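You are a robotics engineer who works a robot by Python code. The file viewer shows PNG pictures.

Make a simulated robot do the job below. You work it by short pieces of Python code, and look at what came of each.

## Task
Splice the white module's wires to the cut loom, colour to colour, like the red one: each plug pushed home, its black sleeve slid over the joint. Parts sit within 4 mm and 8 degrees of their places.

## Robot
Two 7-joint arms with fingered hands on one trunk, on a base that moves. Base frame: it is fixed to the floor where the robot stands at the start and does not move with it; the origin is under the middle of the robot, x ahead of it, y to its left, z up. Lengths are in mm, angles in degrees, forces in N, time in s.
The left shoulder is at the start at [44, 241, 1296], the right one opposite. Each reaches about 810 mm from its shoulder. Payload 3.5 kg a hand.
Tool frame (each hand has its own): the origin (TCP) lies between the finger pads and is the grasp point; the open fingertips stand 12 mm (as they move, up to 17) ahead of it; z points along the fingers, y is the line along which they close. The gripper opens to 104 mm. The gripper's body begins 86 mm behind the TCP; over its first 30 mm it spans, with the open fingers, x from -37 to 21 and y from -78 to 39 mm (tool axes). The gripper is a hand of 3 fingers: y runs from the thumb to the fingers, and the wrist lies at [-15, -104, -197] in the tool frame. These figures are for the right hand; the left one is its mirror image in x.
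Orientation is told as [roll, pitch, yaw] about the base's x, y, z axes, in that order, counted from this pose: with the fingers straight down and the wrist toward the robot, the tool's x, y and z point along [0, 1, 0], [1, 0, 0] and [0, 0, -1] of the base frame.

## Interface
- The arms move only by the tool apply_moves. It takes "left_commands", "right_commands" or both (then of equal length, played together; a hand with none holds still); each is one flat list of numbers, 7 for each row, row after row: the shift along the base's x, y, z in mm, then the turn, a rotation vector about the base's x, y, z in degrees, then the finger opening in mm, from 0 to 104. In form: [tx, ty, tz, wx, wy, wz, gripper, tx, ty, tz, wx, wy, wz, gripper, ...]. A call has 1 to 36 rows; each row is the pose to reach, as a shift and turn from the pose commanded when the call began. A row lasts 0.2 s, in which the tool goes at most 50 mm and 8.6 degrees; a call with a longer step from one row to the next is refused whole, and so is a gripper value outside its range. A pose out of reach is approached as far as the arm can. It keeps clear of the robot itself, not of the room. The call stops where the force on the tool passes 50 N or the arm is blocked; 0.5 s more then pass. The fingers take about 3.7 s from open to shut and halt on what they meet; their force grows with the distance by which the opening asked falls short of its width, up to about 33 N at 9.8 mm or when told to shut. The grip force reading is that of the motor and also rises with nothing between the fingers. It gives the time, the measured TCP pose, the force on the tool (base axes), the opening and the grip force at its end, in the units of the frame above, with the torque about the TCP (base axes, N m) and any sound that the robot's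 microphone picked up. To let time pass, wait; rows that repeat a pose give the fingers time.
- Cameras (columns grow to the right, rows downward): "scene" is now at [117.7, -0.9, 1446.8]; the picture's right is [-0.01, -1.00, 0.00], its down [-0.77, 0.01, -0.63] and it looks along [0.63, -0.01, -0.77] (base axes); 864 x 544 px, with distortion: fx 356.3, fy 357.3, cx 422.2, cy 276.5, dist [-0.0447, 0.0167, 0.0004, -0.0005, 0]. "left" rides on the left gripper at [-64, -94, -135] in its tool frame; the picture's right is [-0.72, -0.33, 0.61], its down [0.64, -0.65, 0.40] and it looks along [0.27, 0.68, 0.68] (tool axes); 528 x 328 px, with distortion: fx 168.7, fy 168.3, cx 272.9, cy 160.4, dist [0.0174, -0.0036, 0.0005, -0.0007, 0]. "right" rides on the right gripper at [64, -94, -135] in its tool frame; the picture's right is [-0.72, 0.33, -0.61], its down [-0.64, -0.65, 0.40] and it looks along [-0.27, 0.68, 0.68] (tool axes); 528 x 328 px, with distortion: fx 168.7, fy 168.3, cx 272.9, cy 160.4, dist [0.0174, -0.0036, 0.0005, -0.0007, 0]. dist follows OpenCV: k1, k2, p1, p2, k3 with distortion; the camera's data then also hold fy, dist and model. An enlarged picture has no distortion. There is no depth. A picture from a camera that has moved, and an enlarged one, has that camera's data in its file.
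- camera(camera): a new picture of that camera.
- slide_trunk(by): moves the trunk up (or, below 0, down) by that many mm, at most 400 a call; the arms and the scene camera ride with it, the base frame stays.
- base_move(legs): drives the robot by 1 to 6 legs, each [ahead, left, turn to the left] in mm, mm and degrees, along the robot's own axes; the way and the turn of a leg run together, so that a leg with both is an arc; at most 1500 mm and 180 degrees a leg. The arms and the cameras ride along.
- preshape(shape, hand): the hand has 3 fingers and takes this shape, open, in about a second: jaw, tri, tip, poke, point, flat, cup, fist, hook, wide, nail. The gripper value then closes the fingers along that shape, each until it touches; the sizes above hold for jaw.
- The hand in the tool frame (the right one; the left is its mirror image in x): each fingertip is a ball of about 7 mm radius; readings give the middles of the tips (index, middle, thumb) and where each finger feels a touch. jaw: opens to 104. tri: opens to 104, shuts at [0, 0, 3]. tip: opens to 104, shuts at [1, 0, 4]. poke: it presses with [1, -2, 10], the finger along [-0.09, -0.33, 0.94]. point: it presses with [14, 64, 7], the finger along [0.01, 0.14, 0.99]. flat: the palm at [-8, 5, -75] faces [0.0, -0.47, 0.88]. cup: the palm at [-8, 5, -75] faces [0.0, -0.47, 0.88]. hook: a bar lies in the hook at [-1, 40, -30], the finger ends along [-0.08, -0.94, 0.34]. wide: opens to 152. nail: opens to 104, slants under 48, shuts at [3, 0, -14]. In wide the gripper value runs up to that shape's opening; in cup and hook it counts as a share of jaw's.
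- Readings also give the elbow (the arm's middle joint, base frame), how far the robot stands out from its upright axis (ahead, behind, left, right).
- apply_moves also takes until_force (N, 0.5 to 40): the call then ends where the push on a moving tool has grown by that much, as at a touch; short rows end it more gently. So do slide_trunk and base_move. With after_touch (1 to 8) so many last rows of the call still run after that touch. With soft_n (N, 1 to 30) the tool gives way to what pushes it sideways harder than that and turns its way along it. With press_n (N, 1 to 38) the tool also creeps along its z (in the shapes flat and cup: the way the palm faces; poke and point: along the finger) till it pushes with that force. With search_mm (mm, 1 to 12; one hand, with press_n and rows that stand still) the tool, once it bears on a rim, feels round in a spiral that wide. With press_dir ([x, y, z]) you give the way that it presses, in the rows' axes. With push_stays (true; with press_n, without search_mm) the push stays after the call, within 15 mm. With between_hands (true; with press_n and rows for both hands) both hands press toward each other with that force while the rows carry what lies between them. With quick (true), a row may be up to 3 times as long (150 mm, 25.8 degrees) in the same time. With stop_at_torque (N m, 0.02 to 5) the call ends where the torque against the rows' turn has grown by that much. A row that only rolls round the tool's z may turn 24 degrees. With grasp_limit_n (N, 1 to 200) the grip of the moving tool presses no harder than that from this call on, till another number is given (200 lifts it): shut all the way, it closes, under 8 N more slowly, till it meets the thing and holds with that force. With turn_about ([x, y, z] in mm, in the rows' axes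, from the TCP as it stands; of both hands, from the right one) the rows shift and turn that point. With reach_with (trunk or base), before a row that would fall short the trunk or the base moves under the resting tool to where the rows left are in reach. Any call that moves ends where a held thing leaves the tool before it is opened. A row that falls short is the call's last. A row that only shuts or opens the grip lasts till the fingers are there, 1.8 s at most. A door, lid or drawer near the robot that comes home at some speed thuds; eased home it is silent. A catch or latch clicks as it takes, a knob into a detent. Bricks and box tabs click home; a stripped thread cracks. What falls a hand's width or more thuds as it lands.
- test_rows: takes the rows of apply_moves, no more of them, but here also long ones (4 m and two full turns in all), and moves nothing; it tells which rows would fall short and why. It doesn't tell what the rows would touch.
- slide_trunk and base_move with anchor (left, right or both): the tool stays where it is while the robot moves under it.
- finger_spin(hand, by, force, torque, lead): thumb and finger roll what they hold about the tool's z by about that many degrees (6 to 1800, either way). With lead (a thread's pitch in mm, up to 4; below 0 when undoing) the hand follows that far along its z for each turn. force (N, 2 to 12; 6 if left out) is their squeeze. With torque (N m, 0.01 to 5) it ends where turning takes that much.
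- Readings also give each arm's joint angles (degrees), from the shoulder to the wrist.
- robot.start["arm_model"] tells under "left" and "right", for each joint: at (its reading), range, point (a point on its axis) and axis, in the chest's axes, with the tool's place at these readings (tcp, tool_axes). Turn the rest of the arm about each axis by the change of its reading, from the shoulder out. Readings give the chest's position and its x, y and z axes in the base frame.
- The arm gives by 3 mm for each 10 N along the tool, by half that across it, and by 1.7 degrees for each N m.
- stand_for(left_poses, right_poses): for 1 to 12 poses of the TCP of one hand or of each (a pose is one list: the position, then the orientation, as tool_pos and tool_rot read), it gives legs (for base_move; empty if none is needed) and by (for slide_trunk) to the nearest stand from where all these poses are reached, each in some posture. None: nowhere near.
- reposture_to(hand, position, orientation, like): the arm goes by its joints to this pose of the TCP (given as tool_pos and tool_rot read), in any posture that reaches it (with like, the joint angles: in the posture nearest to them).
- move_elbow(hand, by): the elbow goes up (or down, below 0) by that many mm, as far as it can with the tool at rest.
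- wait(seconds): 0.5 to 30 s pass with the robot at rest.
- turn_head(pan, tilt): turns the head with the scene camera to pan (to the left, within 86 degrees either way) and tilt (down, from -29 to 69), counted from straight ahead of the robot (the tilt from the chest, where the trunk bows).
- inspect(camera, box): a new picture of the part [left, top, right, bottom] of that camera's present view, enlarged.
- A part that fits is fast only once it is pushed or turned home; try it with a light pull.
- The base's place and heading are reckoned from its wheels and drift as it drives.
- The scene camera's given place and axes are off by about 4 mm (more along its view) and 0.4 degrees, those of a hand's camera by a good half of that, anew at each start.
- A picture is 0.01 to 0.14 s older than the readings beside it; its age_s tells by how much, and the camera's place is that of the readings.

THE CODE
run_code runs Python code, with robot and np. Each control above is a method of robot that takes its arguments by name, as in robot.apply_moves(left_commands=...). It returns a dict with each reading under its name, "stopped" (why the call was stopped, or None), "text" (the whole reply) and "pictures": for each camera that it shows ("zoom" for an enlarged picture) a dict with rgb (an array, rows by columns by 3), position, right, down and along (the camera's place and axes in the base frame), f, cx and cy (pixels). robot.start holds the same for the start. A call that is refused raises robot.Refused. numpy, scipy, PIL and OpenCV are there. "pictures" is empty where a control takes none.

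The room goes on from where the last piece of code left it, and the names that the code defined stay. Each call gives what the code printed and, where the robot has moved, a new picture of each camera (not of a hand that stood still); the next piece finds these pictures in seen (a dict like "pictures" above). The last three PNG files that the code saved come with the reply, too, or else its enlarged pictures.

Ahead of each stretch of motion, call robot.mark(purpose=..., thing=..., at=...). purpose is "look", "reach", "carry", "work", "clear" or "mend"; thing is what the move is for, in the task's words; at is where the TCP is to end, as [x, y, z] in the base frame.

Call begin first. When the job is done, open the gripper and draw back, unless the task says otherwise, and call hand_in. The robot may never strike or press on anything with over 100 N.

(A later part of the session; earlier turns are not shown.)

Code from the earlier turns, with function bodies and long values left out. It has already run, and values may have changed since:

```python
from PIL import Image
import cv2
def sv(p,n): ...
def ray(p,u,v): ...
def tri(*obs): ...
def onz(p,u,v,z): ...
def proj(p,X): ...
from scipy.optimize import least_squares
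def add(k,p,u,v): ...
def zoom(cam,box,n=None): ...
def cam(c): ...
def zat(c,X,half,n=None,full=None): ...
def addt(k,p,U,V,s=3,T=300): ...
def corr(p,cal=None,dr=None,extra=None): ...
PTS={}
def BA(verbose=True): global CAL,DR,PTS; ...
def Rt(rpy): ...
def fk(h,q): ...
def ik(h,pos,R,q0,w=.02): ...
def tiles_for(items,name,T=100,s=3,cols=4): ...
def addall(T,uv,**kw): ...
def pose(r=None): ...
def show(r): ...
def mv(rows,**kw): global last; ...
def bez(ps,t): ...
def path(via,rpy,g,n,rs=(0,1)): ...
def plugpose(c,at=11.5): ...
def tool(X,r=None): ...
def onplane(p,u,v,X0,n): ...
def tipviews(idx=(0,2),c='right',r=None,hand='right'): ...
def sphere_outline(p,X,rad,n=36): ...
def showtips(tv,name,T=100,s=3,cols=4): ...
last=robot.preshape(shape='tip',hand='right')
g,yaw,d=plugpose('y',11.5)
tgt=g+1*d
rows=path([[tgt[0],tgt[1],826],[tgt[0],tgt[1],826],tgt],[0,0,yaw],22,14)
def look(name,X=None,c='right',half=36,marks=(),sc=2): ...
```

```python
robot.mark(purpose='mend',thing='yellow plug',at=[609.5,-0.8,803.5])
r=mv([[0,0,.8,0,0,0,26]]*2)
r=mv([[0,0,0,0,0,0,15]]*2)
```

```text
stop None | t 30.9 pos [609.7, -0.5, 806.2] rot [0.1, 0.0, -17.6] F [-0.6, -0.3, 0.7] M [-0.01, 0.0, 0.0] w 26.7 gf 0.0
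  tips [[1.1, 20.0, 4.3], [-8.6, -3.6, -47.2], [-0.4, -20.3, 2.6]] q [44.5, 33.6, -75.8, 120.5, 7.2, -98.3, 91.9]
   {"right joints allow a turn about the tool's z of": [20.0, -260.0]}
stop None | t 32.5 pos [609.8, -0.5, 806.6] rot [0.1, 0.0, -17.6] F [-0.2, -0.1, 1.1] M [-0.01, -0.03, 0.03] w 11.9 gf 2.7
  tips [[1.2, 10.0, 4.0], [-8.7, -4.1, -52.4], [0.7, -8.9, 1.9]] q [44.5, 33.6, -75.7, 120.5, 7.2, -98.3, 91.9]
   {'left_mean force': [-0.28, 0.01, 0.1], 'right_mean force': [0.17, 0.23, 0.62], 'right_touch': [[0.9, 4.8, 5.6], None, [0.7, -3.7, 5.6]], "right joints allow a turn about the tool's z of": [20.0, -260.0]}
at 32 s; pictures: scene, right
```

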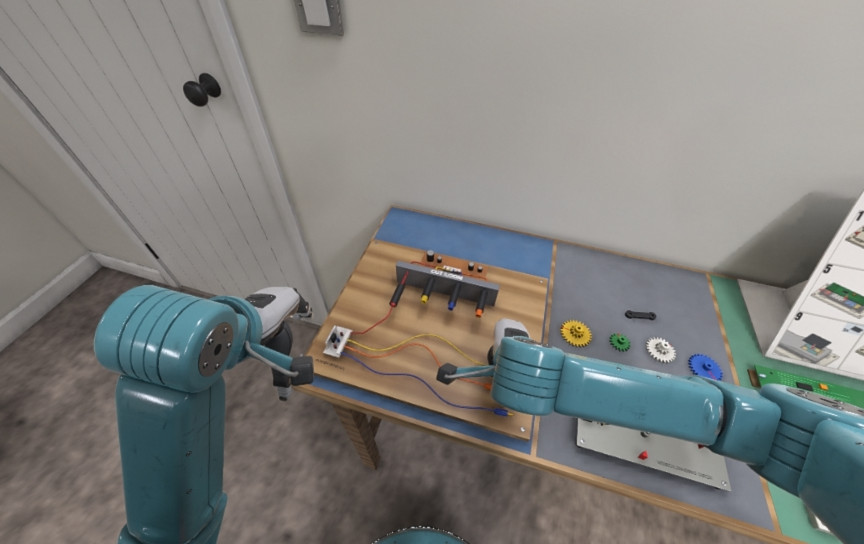

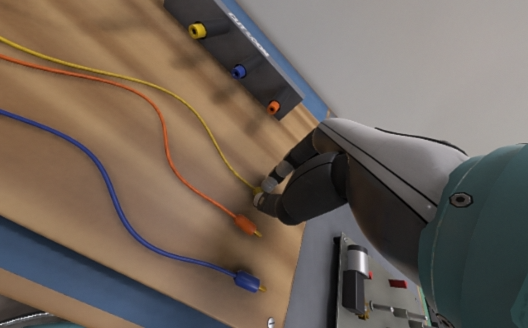

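```python
r=mv([[0,0,0,0,0,0,19]])
r=mv([[0,0,-z,0,0,0,19] for z in np.arange(.7,5.7,.7)],until_force=3)
pr=look('a.png',marks=[PTS['yrear'],PTS['ytip']],half=36); pl=look('b.png',c='left',half=27,marks=[PTS['yrear'],PTS['ytip']])
```

```text
stop None | t 33.8 pos [609.7, -0.5, 806.1] rot [0.1, 0.0, -17.6] F [0.6, 0.0, -0.9] M [0.01, 0.02, -0.02] w 17.7 gf 0.2
  tips [[2.0, 16.2, 3.4], [-8.9, -4.4, -49.6], [0.2, -17.1, 2.0]] q [44.5, 33.6, -75.8, 120.5, 7.2, -98.3, 91.9]
   {'left_mean force': [0.17, 0.22, -0.07], 'right_mean force': [-0.03, 0.14, 0.53], "right joints allow a turn about the tool's z of": [20.0, -260.0]}
stop stopped in row 5 (right hand): the force on the tool changed by as much as was asked; the commanded pose now lies on the row's line, as far along as the tool got | t 35.4 pos [609.7, -1.9, 807.4] rot [0.1, 0.0, -17.6] F [-0.7, 0.1, 0.8] M [0.02, -0.01, 0.04] w 19.8 gf 0.0
  tips [[-0.4, 16.6, 4.6], [-9.0, -4.2, -48.4], [0.5, -18.5, 3.0]] q [44.3, 33.6, -75.8, 120.5, 7.0, -98.2, 91.9]
   {'right_touch': [[3.0, 18.4, 12.0], None, None], "right joints allow a turn about the tool's z of": [20.0, -270.0], 'stopped in row 5 (right hand)': "the force on the tool changed by as much as was asked; the commanded pose now lies on the row's line, as far along as the tool got"}
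at 35 s; pictures: scene, right, a.png, b.png
```

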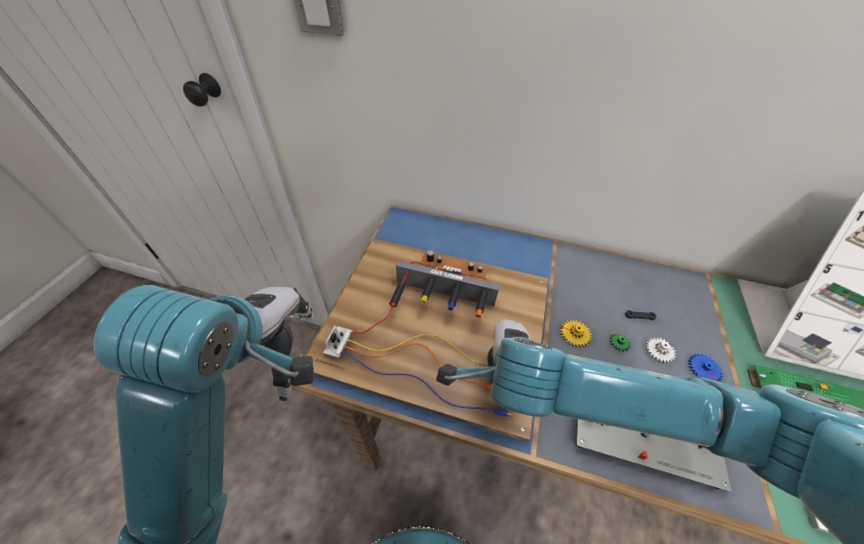

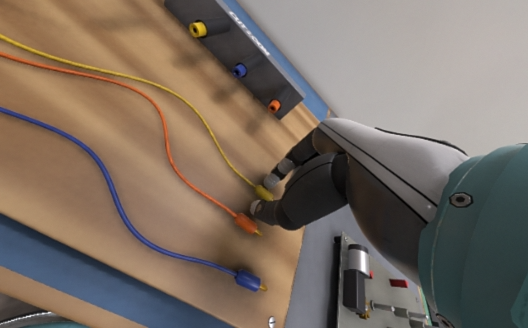

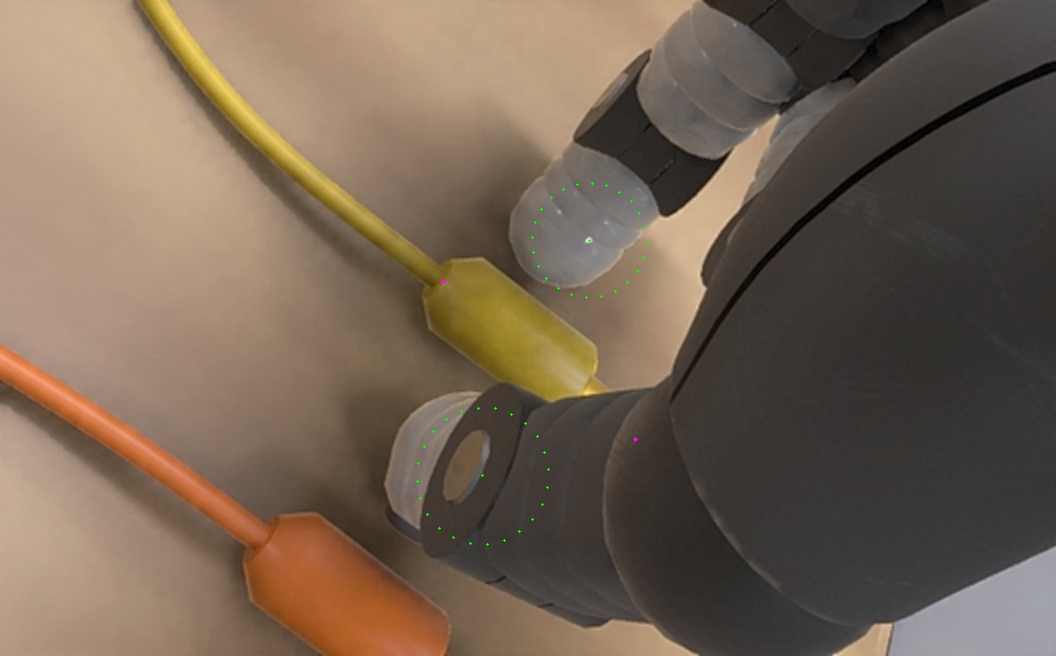

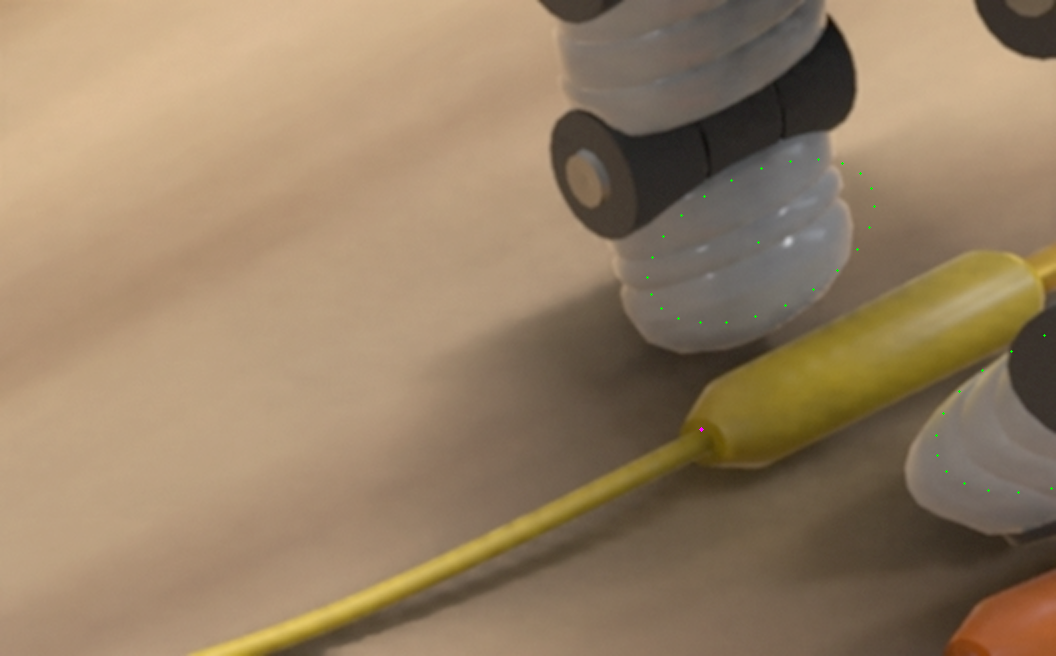

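```python
robot.mark(purpose='reach',thing='yellow plug',at=[609.5,-0.8,804.5])
r=mv([[0,0,0,0,0,0,19]]*2+[[0,0,0,0,0,0,0]]*3,press_n=3,grasp_limit_n=20)
print(r['text'])
pr=look('a.png',marks=[PTS['yrear'],PTS['ytip']],half=36); pl=look('b.png',c='left',half=27,marks=[PTS['yrear'],PTS['ytip']])
```

```text
stop None | t 37.7 pos [609.1, -1.0, 805.9] rot [0.1, 0.0, -17.6] F [-0.8, 0.4, 2.1] M [-0.01, 0.0, 0.02] w 6.0 gf 5.0
  tips [[0.5, 9.3, 4.7], [-8.0, -4.2, -53.9], [0.2, -9.2, 2.7]] q [44.3, 33.7, -75.7, 120.5, 7.0, -98.2, 91.9]
   {'left_mean force': [-0.07, 0.06, -0.11], 'right_mean force': [-0.33, 0.1, 3.31], 'right_touch': [[1.1, 3.9, 5.6], None, [0.4, -3.9, 5.3]], "right joints allow a turn about the tool's z of": [20.0, -260.0]}
time: 37.7
left_tool_pos: [578.3, 296.3, 928.6]
left_tool_rot: [0.0, 1.8, 0.2]
left_contact_force: [-0.9, -0.2, 0.6]
left_mean force: [-0.07, 0.06, -0.11]
left_moment: [0.02, 0.06, 0.02]
left_width: 103.8
left_finger_force: 0.0
left_shape: jaw
left_fingertips: [[-6.3, 57.7, 3.3], [11.5, 58.8, 4.1], [-0.3, -58.8, 2.0]]
left_joint angles: [12.9, 3.6, -17.6, 143.8, -6.0, -114.5, 14.6]
left_elbow: [323.9, 381.6, 905.8]
right_tool_pos: [609.1, -1.0, 805.9]
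right_tool_rot: [0.1, 0.0, -17.6]
right_contact_force: [-0.8, 0.4, 2.1]
right_mean force: [-0.33, 0.1, 3.31]
right_moment: [-0.01, 0.0, 0.02]
right_width: 6.0
right_finger_force: 5.0
right_shape: tip
right_fingertips: [[0.5, 9.3, 4.7], [-8.0, -4.2, -53.9], [0.2, -9.2, 2.7]]
right_touch: [[1.1, 3.9, 5.6], -, [0.4, -3.9, 5.3]]
right_joint angles: [44.3, 33.7, -75.7, 120.5, 7.0, -98.2, 91.9]
right_elbow: [432.4, -255.5, 996.2]
right joints allow a turn about the tool's z of: [20.0, -260.0]
trunk travel left (down, up): [-302.0, 452.0]
robot x, y, heading: [201.0, 129.4, 0.0]
stands out: [455.0, 240.0, 312.0, 450.0]
chest position: [244.0, 129.6, 1207.8]
chest axes: [[0.9921, 0.0016, -0.1254], [-0.0016, 1.0, 0.0], [0.1254, 0.0002, 0.9921]]
head pan, tilt: [-0.7, 50.8]
at 38 s; pictures: scene, right, a.png, b.png
```

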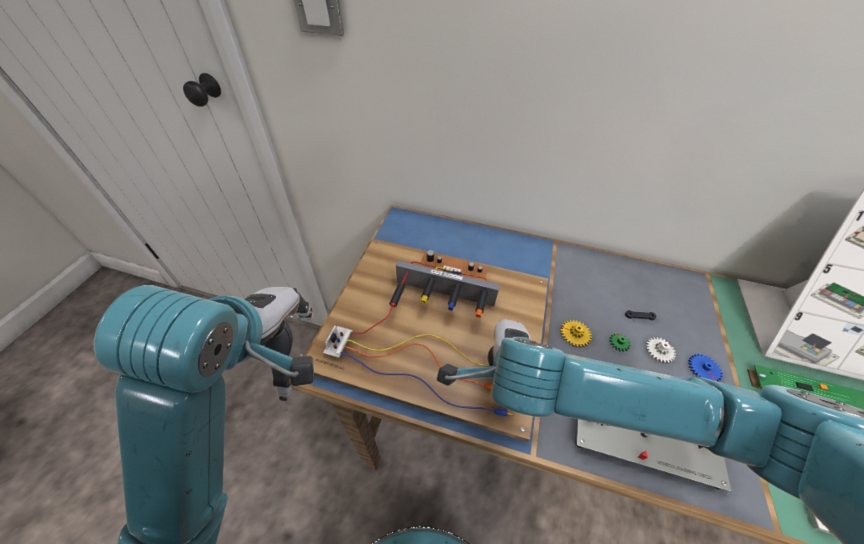

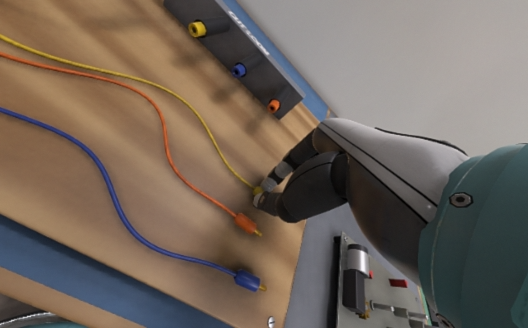

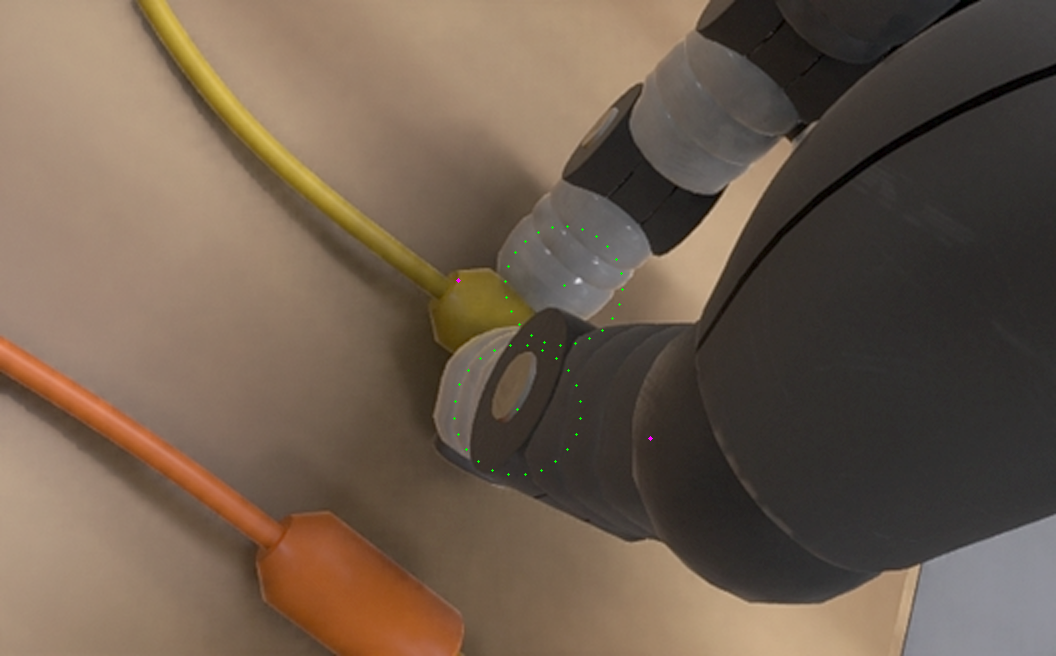

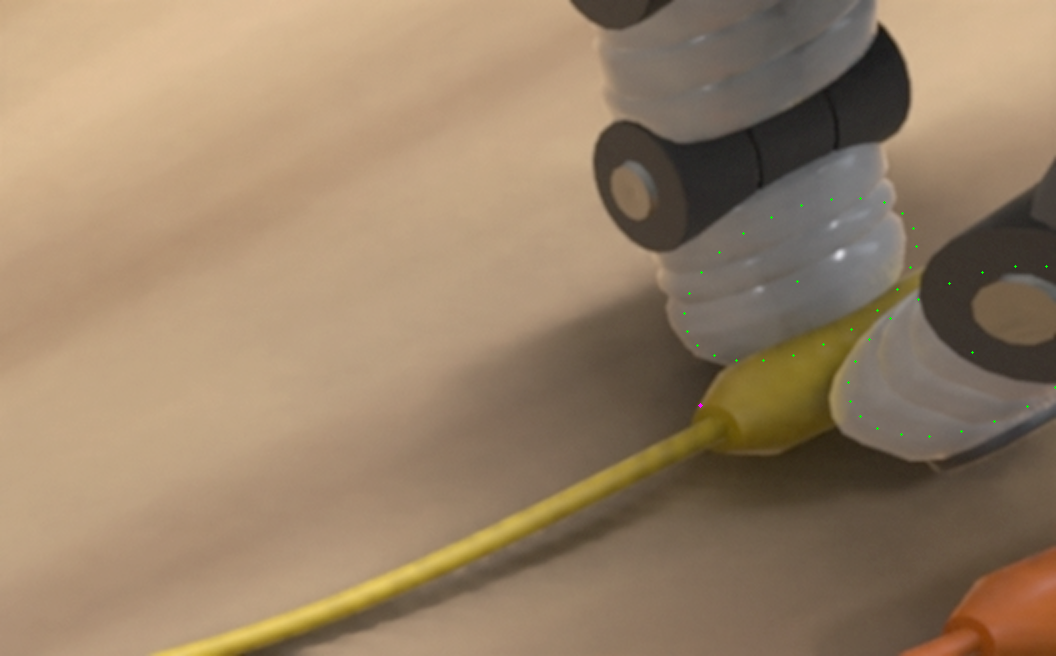

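```python
U=np.array([np.cos(np.radians(-17.8)),np.sin(np.radians(-17.8)),0]); V=np.array([-U[1],U[0],0]); Zv=np.array([0,0,1.])
YAW=72.2
tgt=PTS['ysock']-31*U; tgt[2]=845
robot.mark(purpose='carry',thing='yellow plug',at=[float(x) for x in tgt])
r=mv([[0,0,5,0,0,0,0],[0,0,12,0,0,0,0],[0,0,20,0,0,0,0]])
if r.get('right_touch') and r['right_touch'][0] and not r['stopped'] and r['right_width']>4:
    p0,_=pose()
    rows=path([p0+[0,10,45],[620,140,875],tgt],[0,0,YAW],0,20)
    print(robot.test_rows(right_commands=[float(x) for x in rows.ravel()])['text'])
    r=mv(rows)
pr=look('a.png',half=45); pl=look('b.png',c='left',half=27); ps=look('c.png',c='scene',half=30,sc=1)
```

```text
stop None | t 38.7 pos [608.7, -0.9, 825.2] rot [0.1, 0.0, -17.6] F [-0.7, 0.0, -0.3] M [0.01, 0.02, 0.01] w 6.3 gf 4.6
  tips [[0.5, 9.3, 4.7], [-8.2, -3.9, -51.9], [0.2, -9.2, 2.7]] q [45.2, 33.8, -74.2, 123.2, 8.6, -101.1, 91.0]
   {'right_touch': [[1.4, 4.5, 6.5], None, [1.0, -4.0, 5.8]], "right joints allow a turn about the tool's z of": [20.0, -270.0]}
every row is in reach
right fingertips at the last pose, as now bent (base frame): [[692.0, 143.0, 841.0], [697.0, 128.0, 897.0], [688.0, 126.0, 842.0]]
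stop None | t 43.2 pos [691.0, 132.7, 847.1] rot [0.2, 0.2, 72.1] F [0.0, 0.0, -0.4] M [-0.03, 0.04, 0.0] w 7.2 gf 5.0
  tips [[0.5, 9.3, 4.7], [-8.2, -3.9, -51.9], [1.0, -9.6, 3.1]] q [70.3, 23.3, -82.3, 86.6, 73.2, -49.1, -12.4]
   {'right_touch': [[2.8, 4.0, 5.8], None, [1.2, -3.7, 6.6]], "right joints allow a turn about the tool's z of": [170.0, -70.0]}
at 43 s; pictures: scene, right, a.png, b.png, c.png
```

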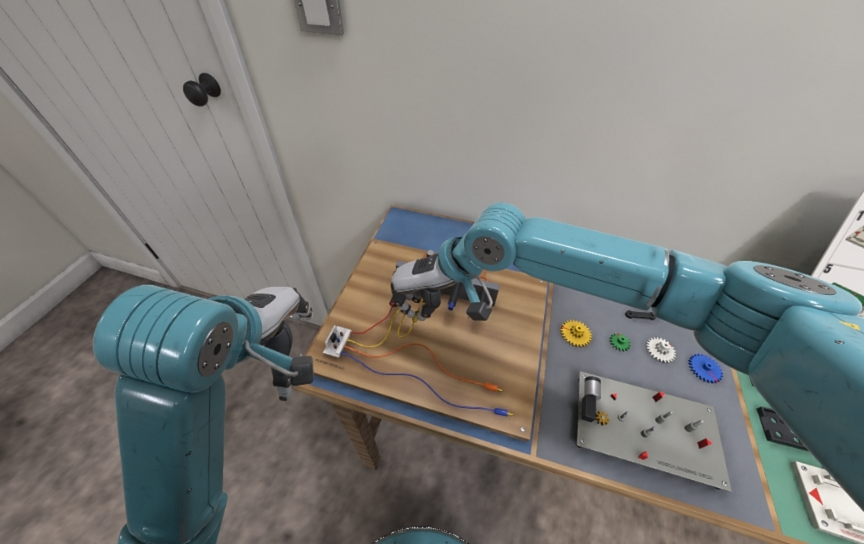

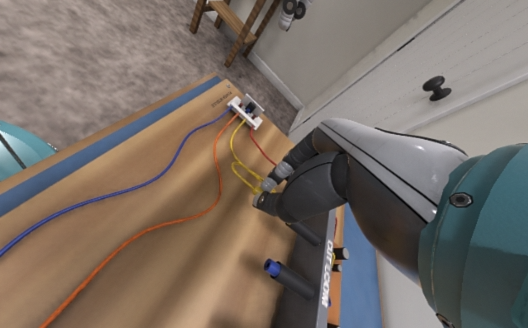

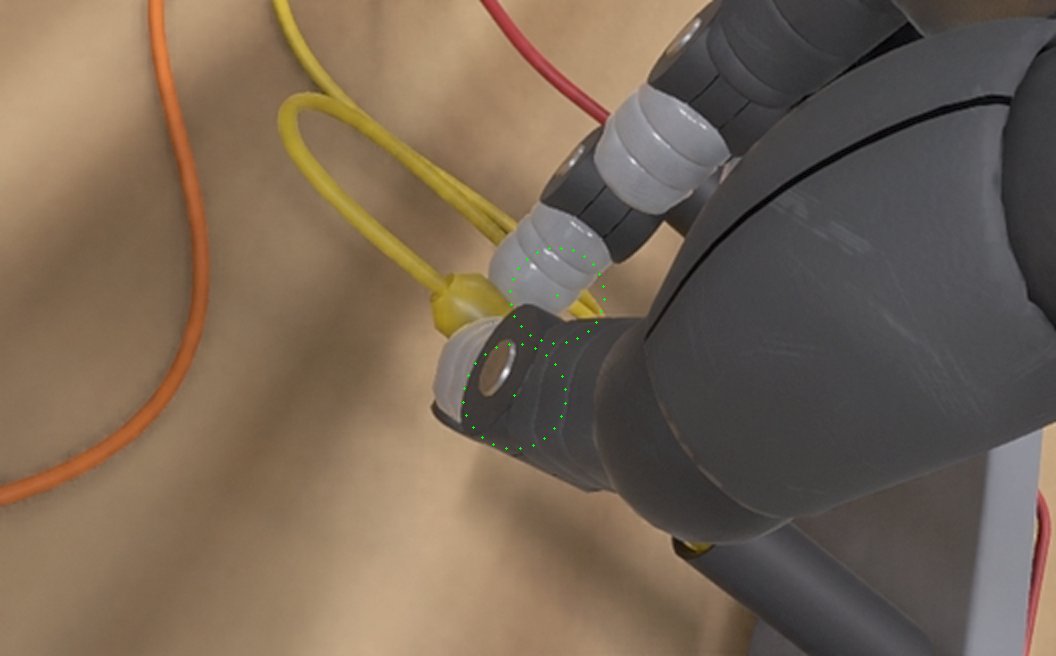

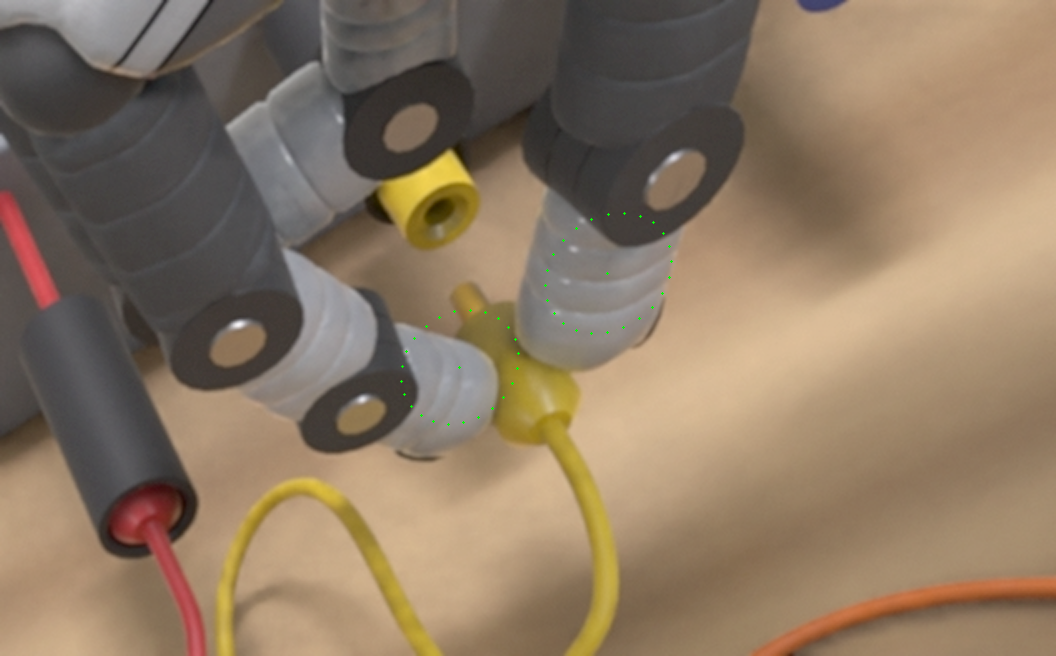

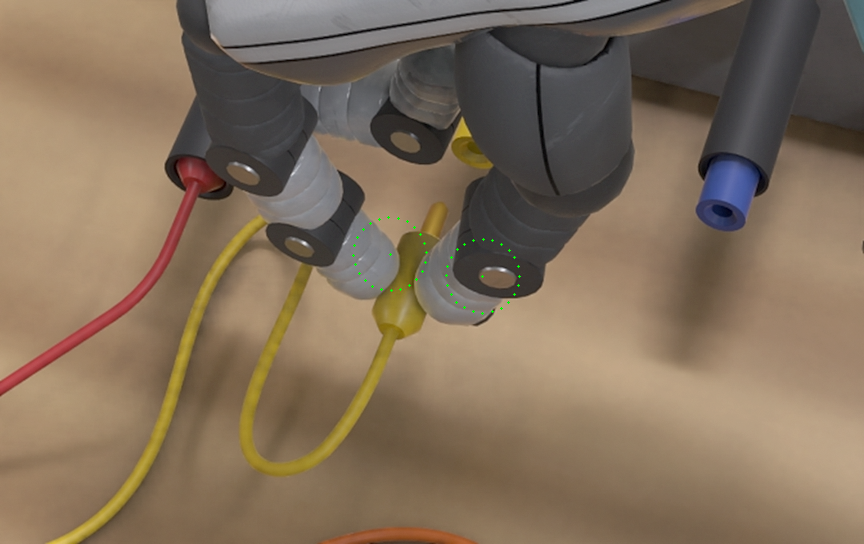

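```python
PROF=[(0,2.6),(3.3,5),(21,5),(22,2),(29.7,2),(31.5,.7)]
def rings(rear,d,prof=PROF,n=20):
    a=np.cross(d,Zv);a/=np.linalg.norm(a);b=np.cross(d,a)
    return [rear+s*d+r*(np.cos(t)*a+np.sin(t)*b) for s,r in prof for t in np.linspace(0,2*np.pi,n,endpoint=False)]
def pair(X,name,marks=(),T=220,s=3,ps=None):
    out=[]; new=[]
    for i,c in enumerate(('scene','left')):
        p=ps[i] if ps else zat(c,X,36 if c=='scene' else 27,full=corr(cam(c))); q=corr(p)
        u,v=proj(q,X); u0=int(np.clip(u-T/2,0,p['rgb'].shape[1]-T)); v0=int(np.clip(v-T/2,0,p['rgb'].shape[0]-T)); p['o']=(u0,v0); p['T']=T*s; p['s']=s
        t=cv2.resize(p['rgb'][v0:v0+T,u0:u0+T],None,fx=s,fy=s,interpolation=cv2.INTER_CUBIC).copy()
        for M in marks: cv2.circle(t,tuple(int(round(x)) for x in (proj(q,M)-[u0,v0]+.5)*s-.5),1,(0,255,255),-1)
        out.append(t); new.append(p)
    Image.fromarray(np.hstack(out)).save(name); return new
def tp(ps,a,b):
    ob=[(corr(p),p['o'][0]+((w[0]%p['T'])+.5)/p['s']-.5,p['o'][1]+(w[1]+.5)/p['s']-.5) for p,w in zip(ps,(a,b))]
    return tri(*ob)
def loc(X,c): 
    d=X-PTS[c+'sock']; return np.array([d@U,d@V,d[2]])
pp=pair(PTS['ysock']-22*U,'a.png')
```

```text
at 43 s; pictures: a.png
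```

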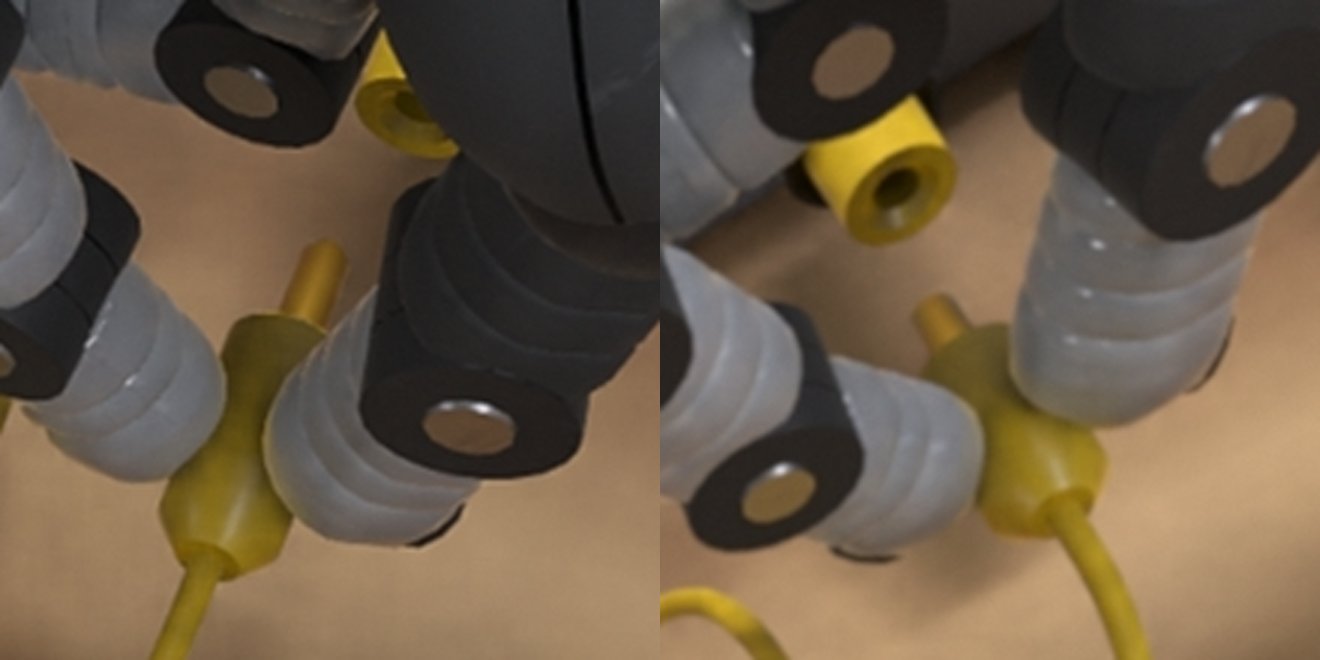

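```python
SS=np.linspace(0,31.5,127); RR=np.interp(SS,[0,3.3,21.2,22,22.01,29.7,31.5],[2.6,5,5,4.2,2,2,.7])
def pix(p,w): return p['o'][0]+((w[0]%p['T'])+.5)/p['s']-.5,p['o'][1]+(w[1]+.5)/p['s']-.5
def ddir(yw,pt):
    yw,pt=np.radians([yw,pt]); return np.cos(pt)*(np.cos(yw)*U+np.sin(yw)*V)+np.sin(pt)*Zv
def fitplug(ps,rear,pin,body,c,x0=None):
    qs=[corr(p) for p in ps]; R_,e=tp(ps,*rear); print('rear',loc(R_,c),e)
    def hull(q,X,d,prof):
        P=np.array(rings(X,d,prof,32))-q['position']; z=P@q['along']
        uv=np.c_[q['cx']+q['f']*(P@q['right'])/z,q['cy']+q['f']*(P@q['down'])/z]
        from scipy.spatial import ConvexHull
        return ConvexHull(uv).equations
    def f(x):
        d=ddir(*x[3:5]); r=[]
        for p,q,re,pi,bo in zip(ps,qs,rear,pin,body):
            r+=list(proj(q,x[:3])-pix(p,re))
            for pts,prof in ((pi,PROF[3:]),(bo,PROF[:3])):
                E=hull(q,x[:3],d,prof)
                r+=[np.max(E[:,:2]@np.array(pix(p,w))+E[:,2]) for w in pts]
        return np.array(r)
    s=least_squares(f,np.r_[R_,0,0],diff_step=None,x_scale=1.,jac='3-point',loss='soft_l1')
    x=s.x; d=ddir(*x[3:5]); print('res',s.fun); print('rear',loc(x[:3],c),'tip',loc(x[:3]+31.5*d,c),'yaw,pitch',x[3:])
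    return x[:3],d,x[3:]
print(loc(tp(pp,(324,259),(935,312))[0],'y'), 'sock',loc(tp(pp,(412,117),(901,194))[0],'y'))
rear,d,ang=fitplug(pp,[(205,561),(1064,510)],[[(283,300),(301,257),(329,316),(345,271),(326,239)],[(916,322),(930,346),(952,299),(968,322),(927,296)]],[[(224,357),(162,500),(270,315)],[(985,520),(1103,452)]],'y')
pair(PTS['ysock']-22*U,'a.png',marks=rings(rear,d)+rings(PTS['ysock'],U,[(0,5)]),ps=pp)
print('tool rear',tool(rear),'tip',tool(rear+31.5*d))
```

```text
[-15.56   2.78  -0.32] sock [-0.88  0.11  0.57]
rear [-45.73   2.77   1.06] [0.1, 0.1]
res [ 0.32  0.56 -0.08 -0.34 -0.66 -0.91  1.17 -1.67 -0.34 -1.74 -0.53  0.7  -1.08 -1.83 -0.65 -0.8   0.96  0.29 -1.05]
rear [-45.35   2.85   0.38] tip [-13.88   2.81  -0.93] yaw,pitch [-0.07 -2.38]
tool rear [15.87  4.    6.92] tip [-15.6    4.02   8.12]
at 43 s; pictures: a.png
```

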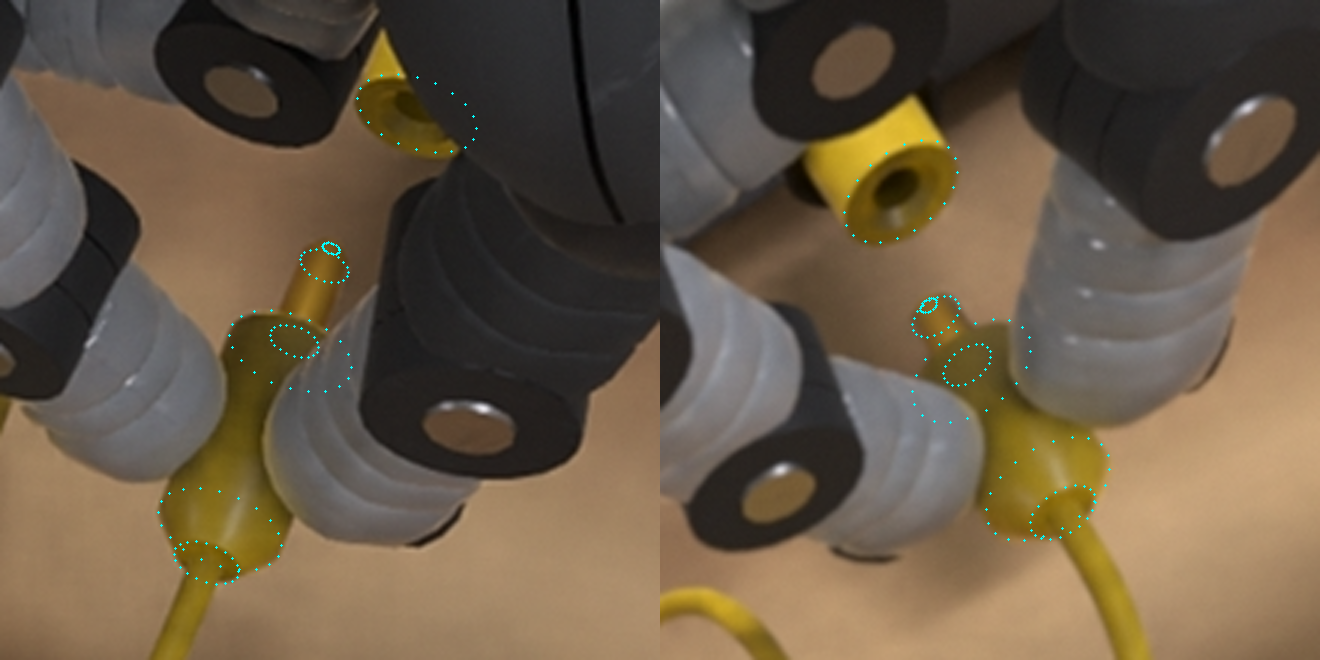

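```python
def line(du,dv,dz,n,g=0,yaw=0,pitch=0):
    D=du*U+dv*V+dz*Zv; W=yaw*Zv-pitch*V
    return [np.r_[D*(i/n),W*(i/n),g] for i in range(1,n+1)]
r=mv(line(11,-2.7,.6,4,pitch=2),until_force=3)
pp=pair(PTS['ysock']-14*U,'a.png',marks=rings(PTS['ysock'],U,[(0,5)]))
```

```text
stop None | t 44.6 pos [700.3, 128.7, 846.1] rot [-1.7, 0.3, 72.5] F [1.2, -0.2, -0.1] M [0.0, 0.01, -0.01] w 7.2 gf 4.8
  tips [[0.5, 9.3, 4.7], [-8.2, -3.9, -51.9], [1.0, -9.6, 3.1]] q [71.4, 23.6, -83.5, 85.9, 73.2, -47.8, -13.7]
   {'right_touch': [[2.2, 3.8, 6.3], None, [1.0, -4.1, 5.5]], "right joints allow a turn about the tool's z of": [170.0, -70.0]}
at 45 s; pictures: scene, right, a.png
```

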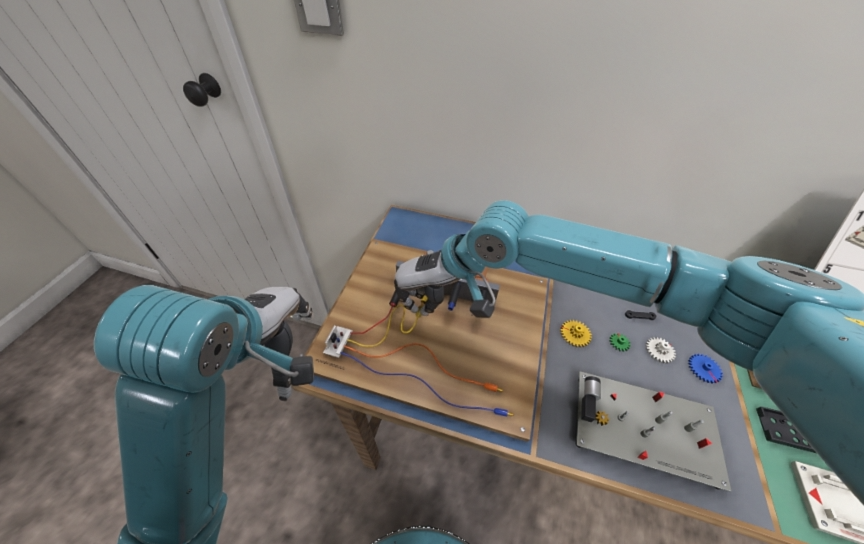

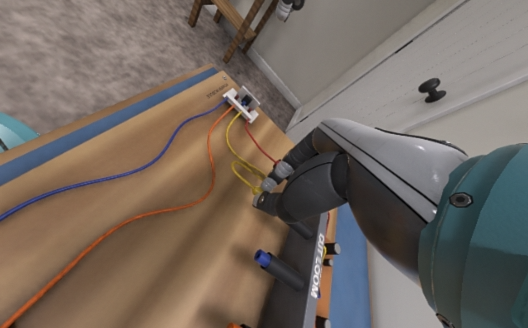

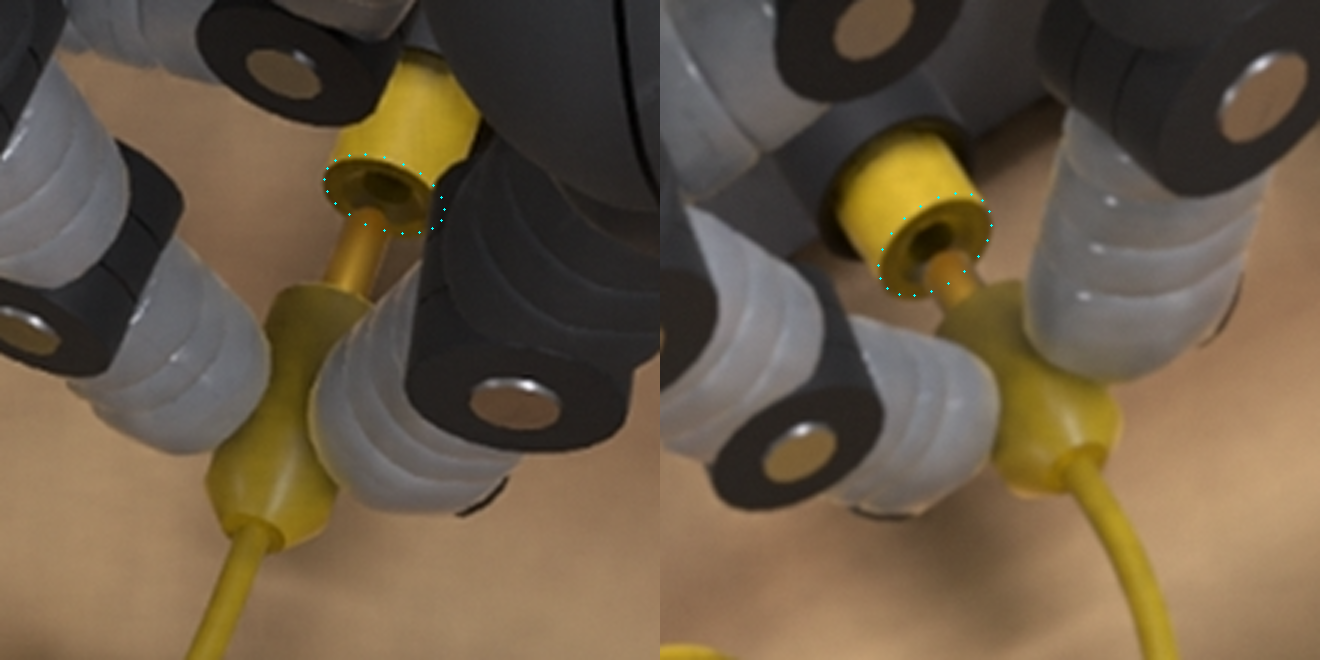

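```python
print(loc(tp(pp,(367,228),(950,267))[0],'y'),loc(tp(pp,(253,533),(1078,467))[0],'y'))
robot.mark(purpose='work',thing='yellow plug',at=[float(x) for x in pose()[0]+14*U])
r=mv(line(14.5,0,0,10),until_force=8)
print([l for l in r['text'].split('\n') if 'sound' in l or 'click' in l or 'heard' in l])
pp=pair(PTS['ysock']-8*U,'a.png',marks=rings(PTS['ysock'],U,[(0,5)]))
```

```text
[-4.03  0.09  0.48] [-33.54   0.12  -0.16]
stop None | t 46.9 pos [712.7, 124.6, 848.2] rot [-1.6, 0.2, 72.6] F [-3.8, 0.3, 3.1] M [0.02, 0.05, -0.02] w 6.0 gf 5.3
  tips [[2.3, 5.6, 2.7], [-8.2, -3.9, -51.9], [2.2, -7.5, 3.5]] q [71.7, 22.9, -82.7, 82.5, 76.0, -48.1, -17.5]
   {'right_touch': [[2.0, 3.1, 7.2], None, [1.7, -4.3, 6.8]], "right joints allow a turn about the tool's z of": [160.0, -60.0]}
[]
at 47 s; pictures: scene, right, a.png
```

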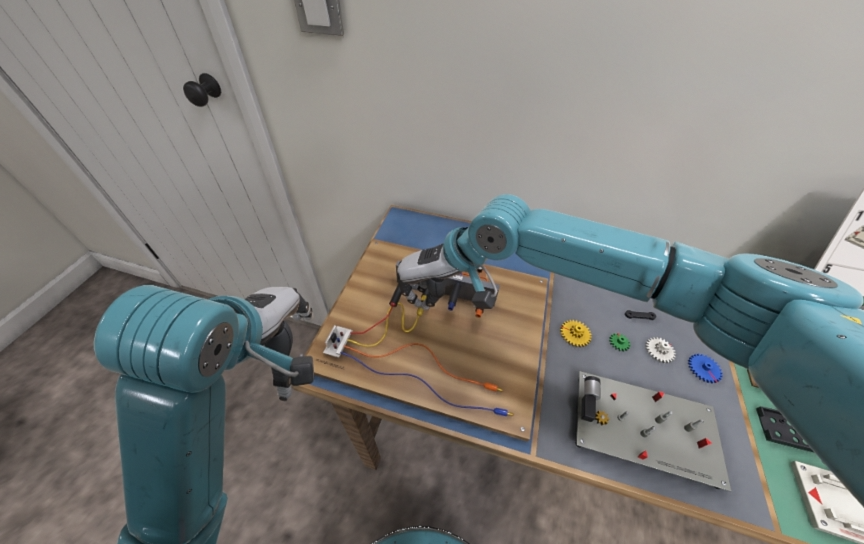

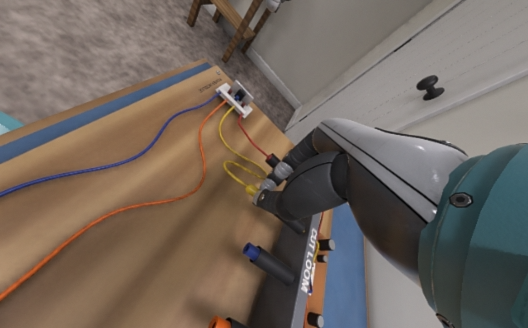

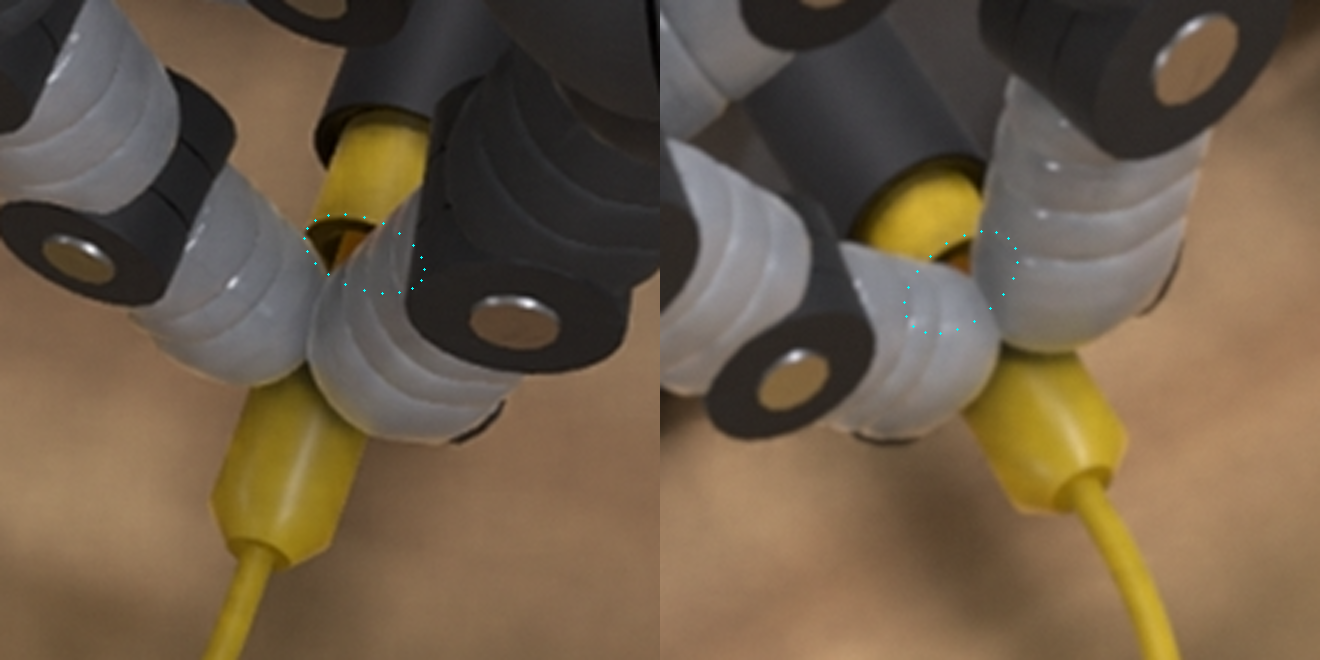

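```python
rear,d,ang=fitplug(pp,[(260,552),(1085,489)],[[(343,236),(335,258)],[]],[[(212,497),(246,396),(331,544),(364,440)],[(1127,436),(1079,356),(1018,508),(967,415)]],'y')
pair(PTS['ysock']-8*U,'a.png',marks=rings(rear,d)+rings(PTS['ysock'],U,[(0,5)]),ps=pp)
pr=look('b.png',half=36)
print('tool rear',tool(rear))
```

```text
rear [-26.93   0.06  -4.19] [0.14, 0.14]
res [-0.07  0.84 -0.14 -0.02 -0.02  0.3   0.46 -0.75 -0.57 -0.02  0.26 -0.46  0.8  -1.18]
rear [-26.97   0.11  -4.18] tip [4.19 0.09 0.43] yaw,pitch [-0.05  8.41]
tool rear [20.98  2.54 11.95]
at 47 s; pictures: a.png, b.png
```

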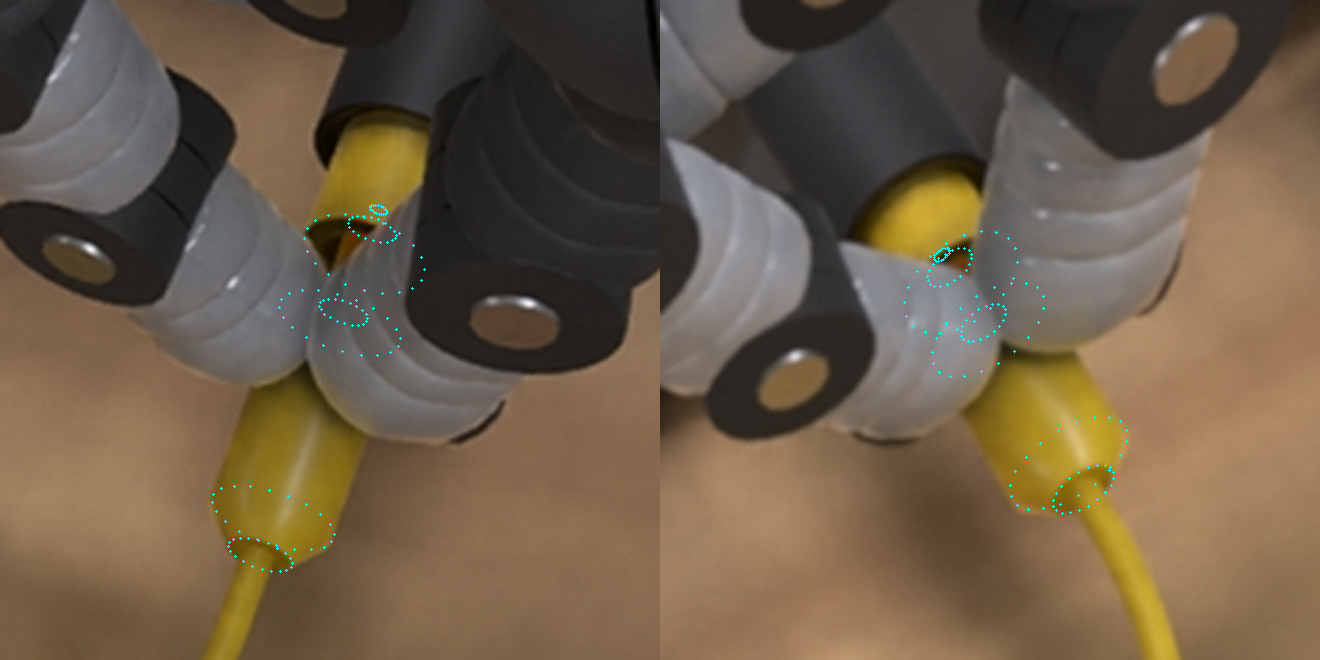

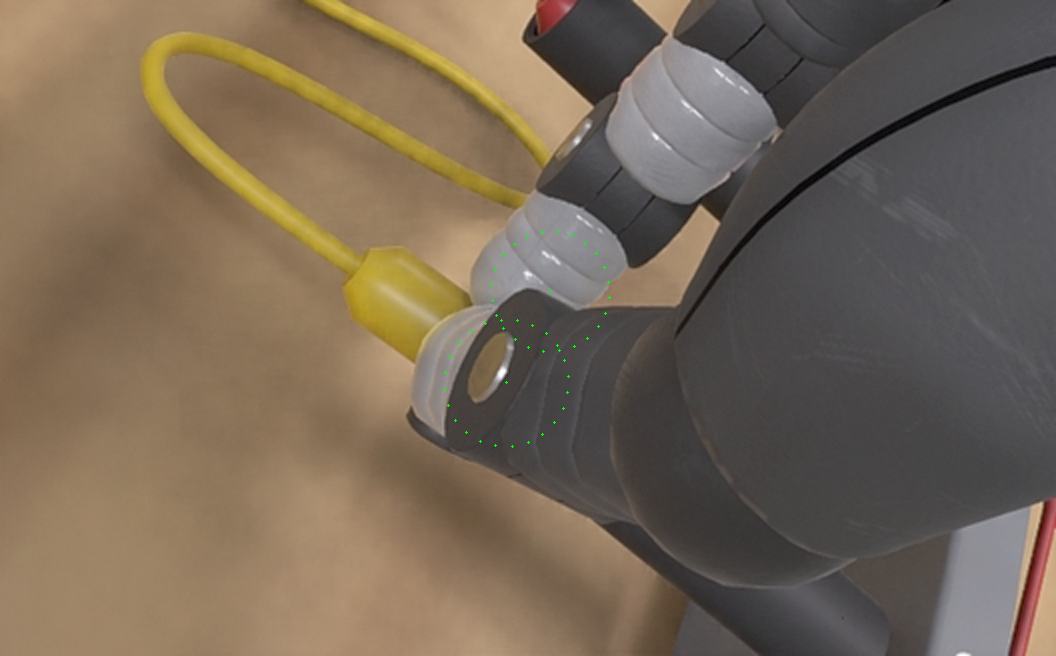

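```python
robot.mark(purpose='mend',thing='yellow plug',at=[float(x) for x in pose()[0]-9*U-5.5*Zv])
r=mv([np.r_[-.7*U+.7*Zv,0,0,0,19]]*2+line(-9,0,-5.5,3,g=19))
pp=pair(PTS['ysock']-8*U,'a.png',marks=rings(PTS['ysock'],U,[(0,5)]))
pr=look('b.png',half=36)
```

```text
stop None | t 48.4 pos [705.9, 126.4, 840.4] rot [-1.7, 0.2, 72.5] F [-0.3, 0.1, -0.2] M [0.02, -0.03, 0.02] w 22.0 gf 0.1
  tips [[-0.2, 17.2, 4.3], [-9.0, -4.6, -48.0], [-0.4, -16.8, 1.7]] q [70.8, 23.2, -83.2, 83.9, 74.0, -47.5, -15.8]
   {"right joints allow a turn about the tool's z of": [160.0, -70.0]}
at 48 s; pictures: scene, right, a.png, b.png
```

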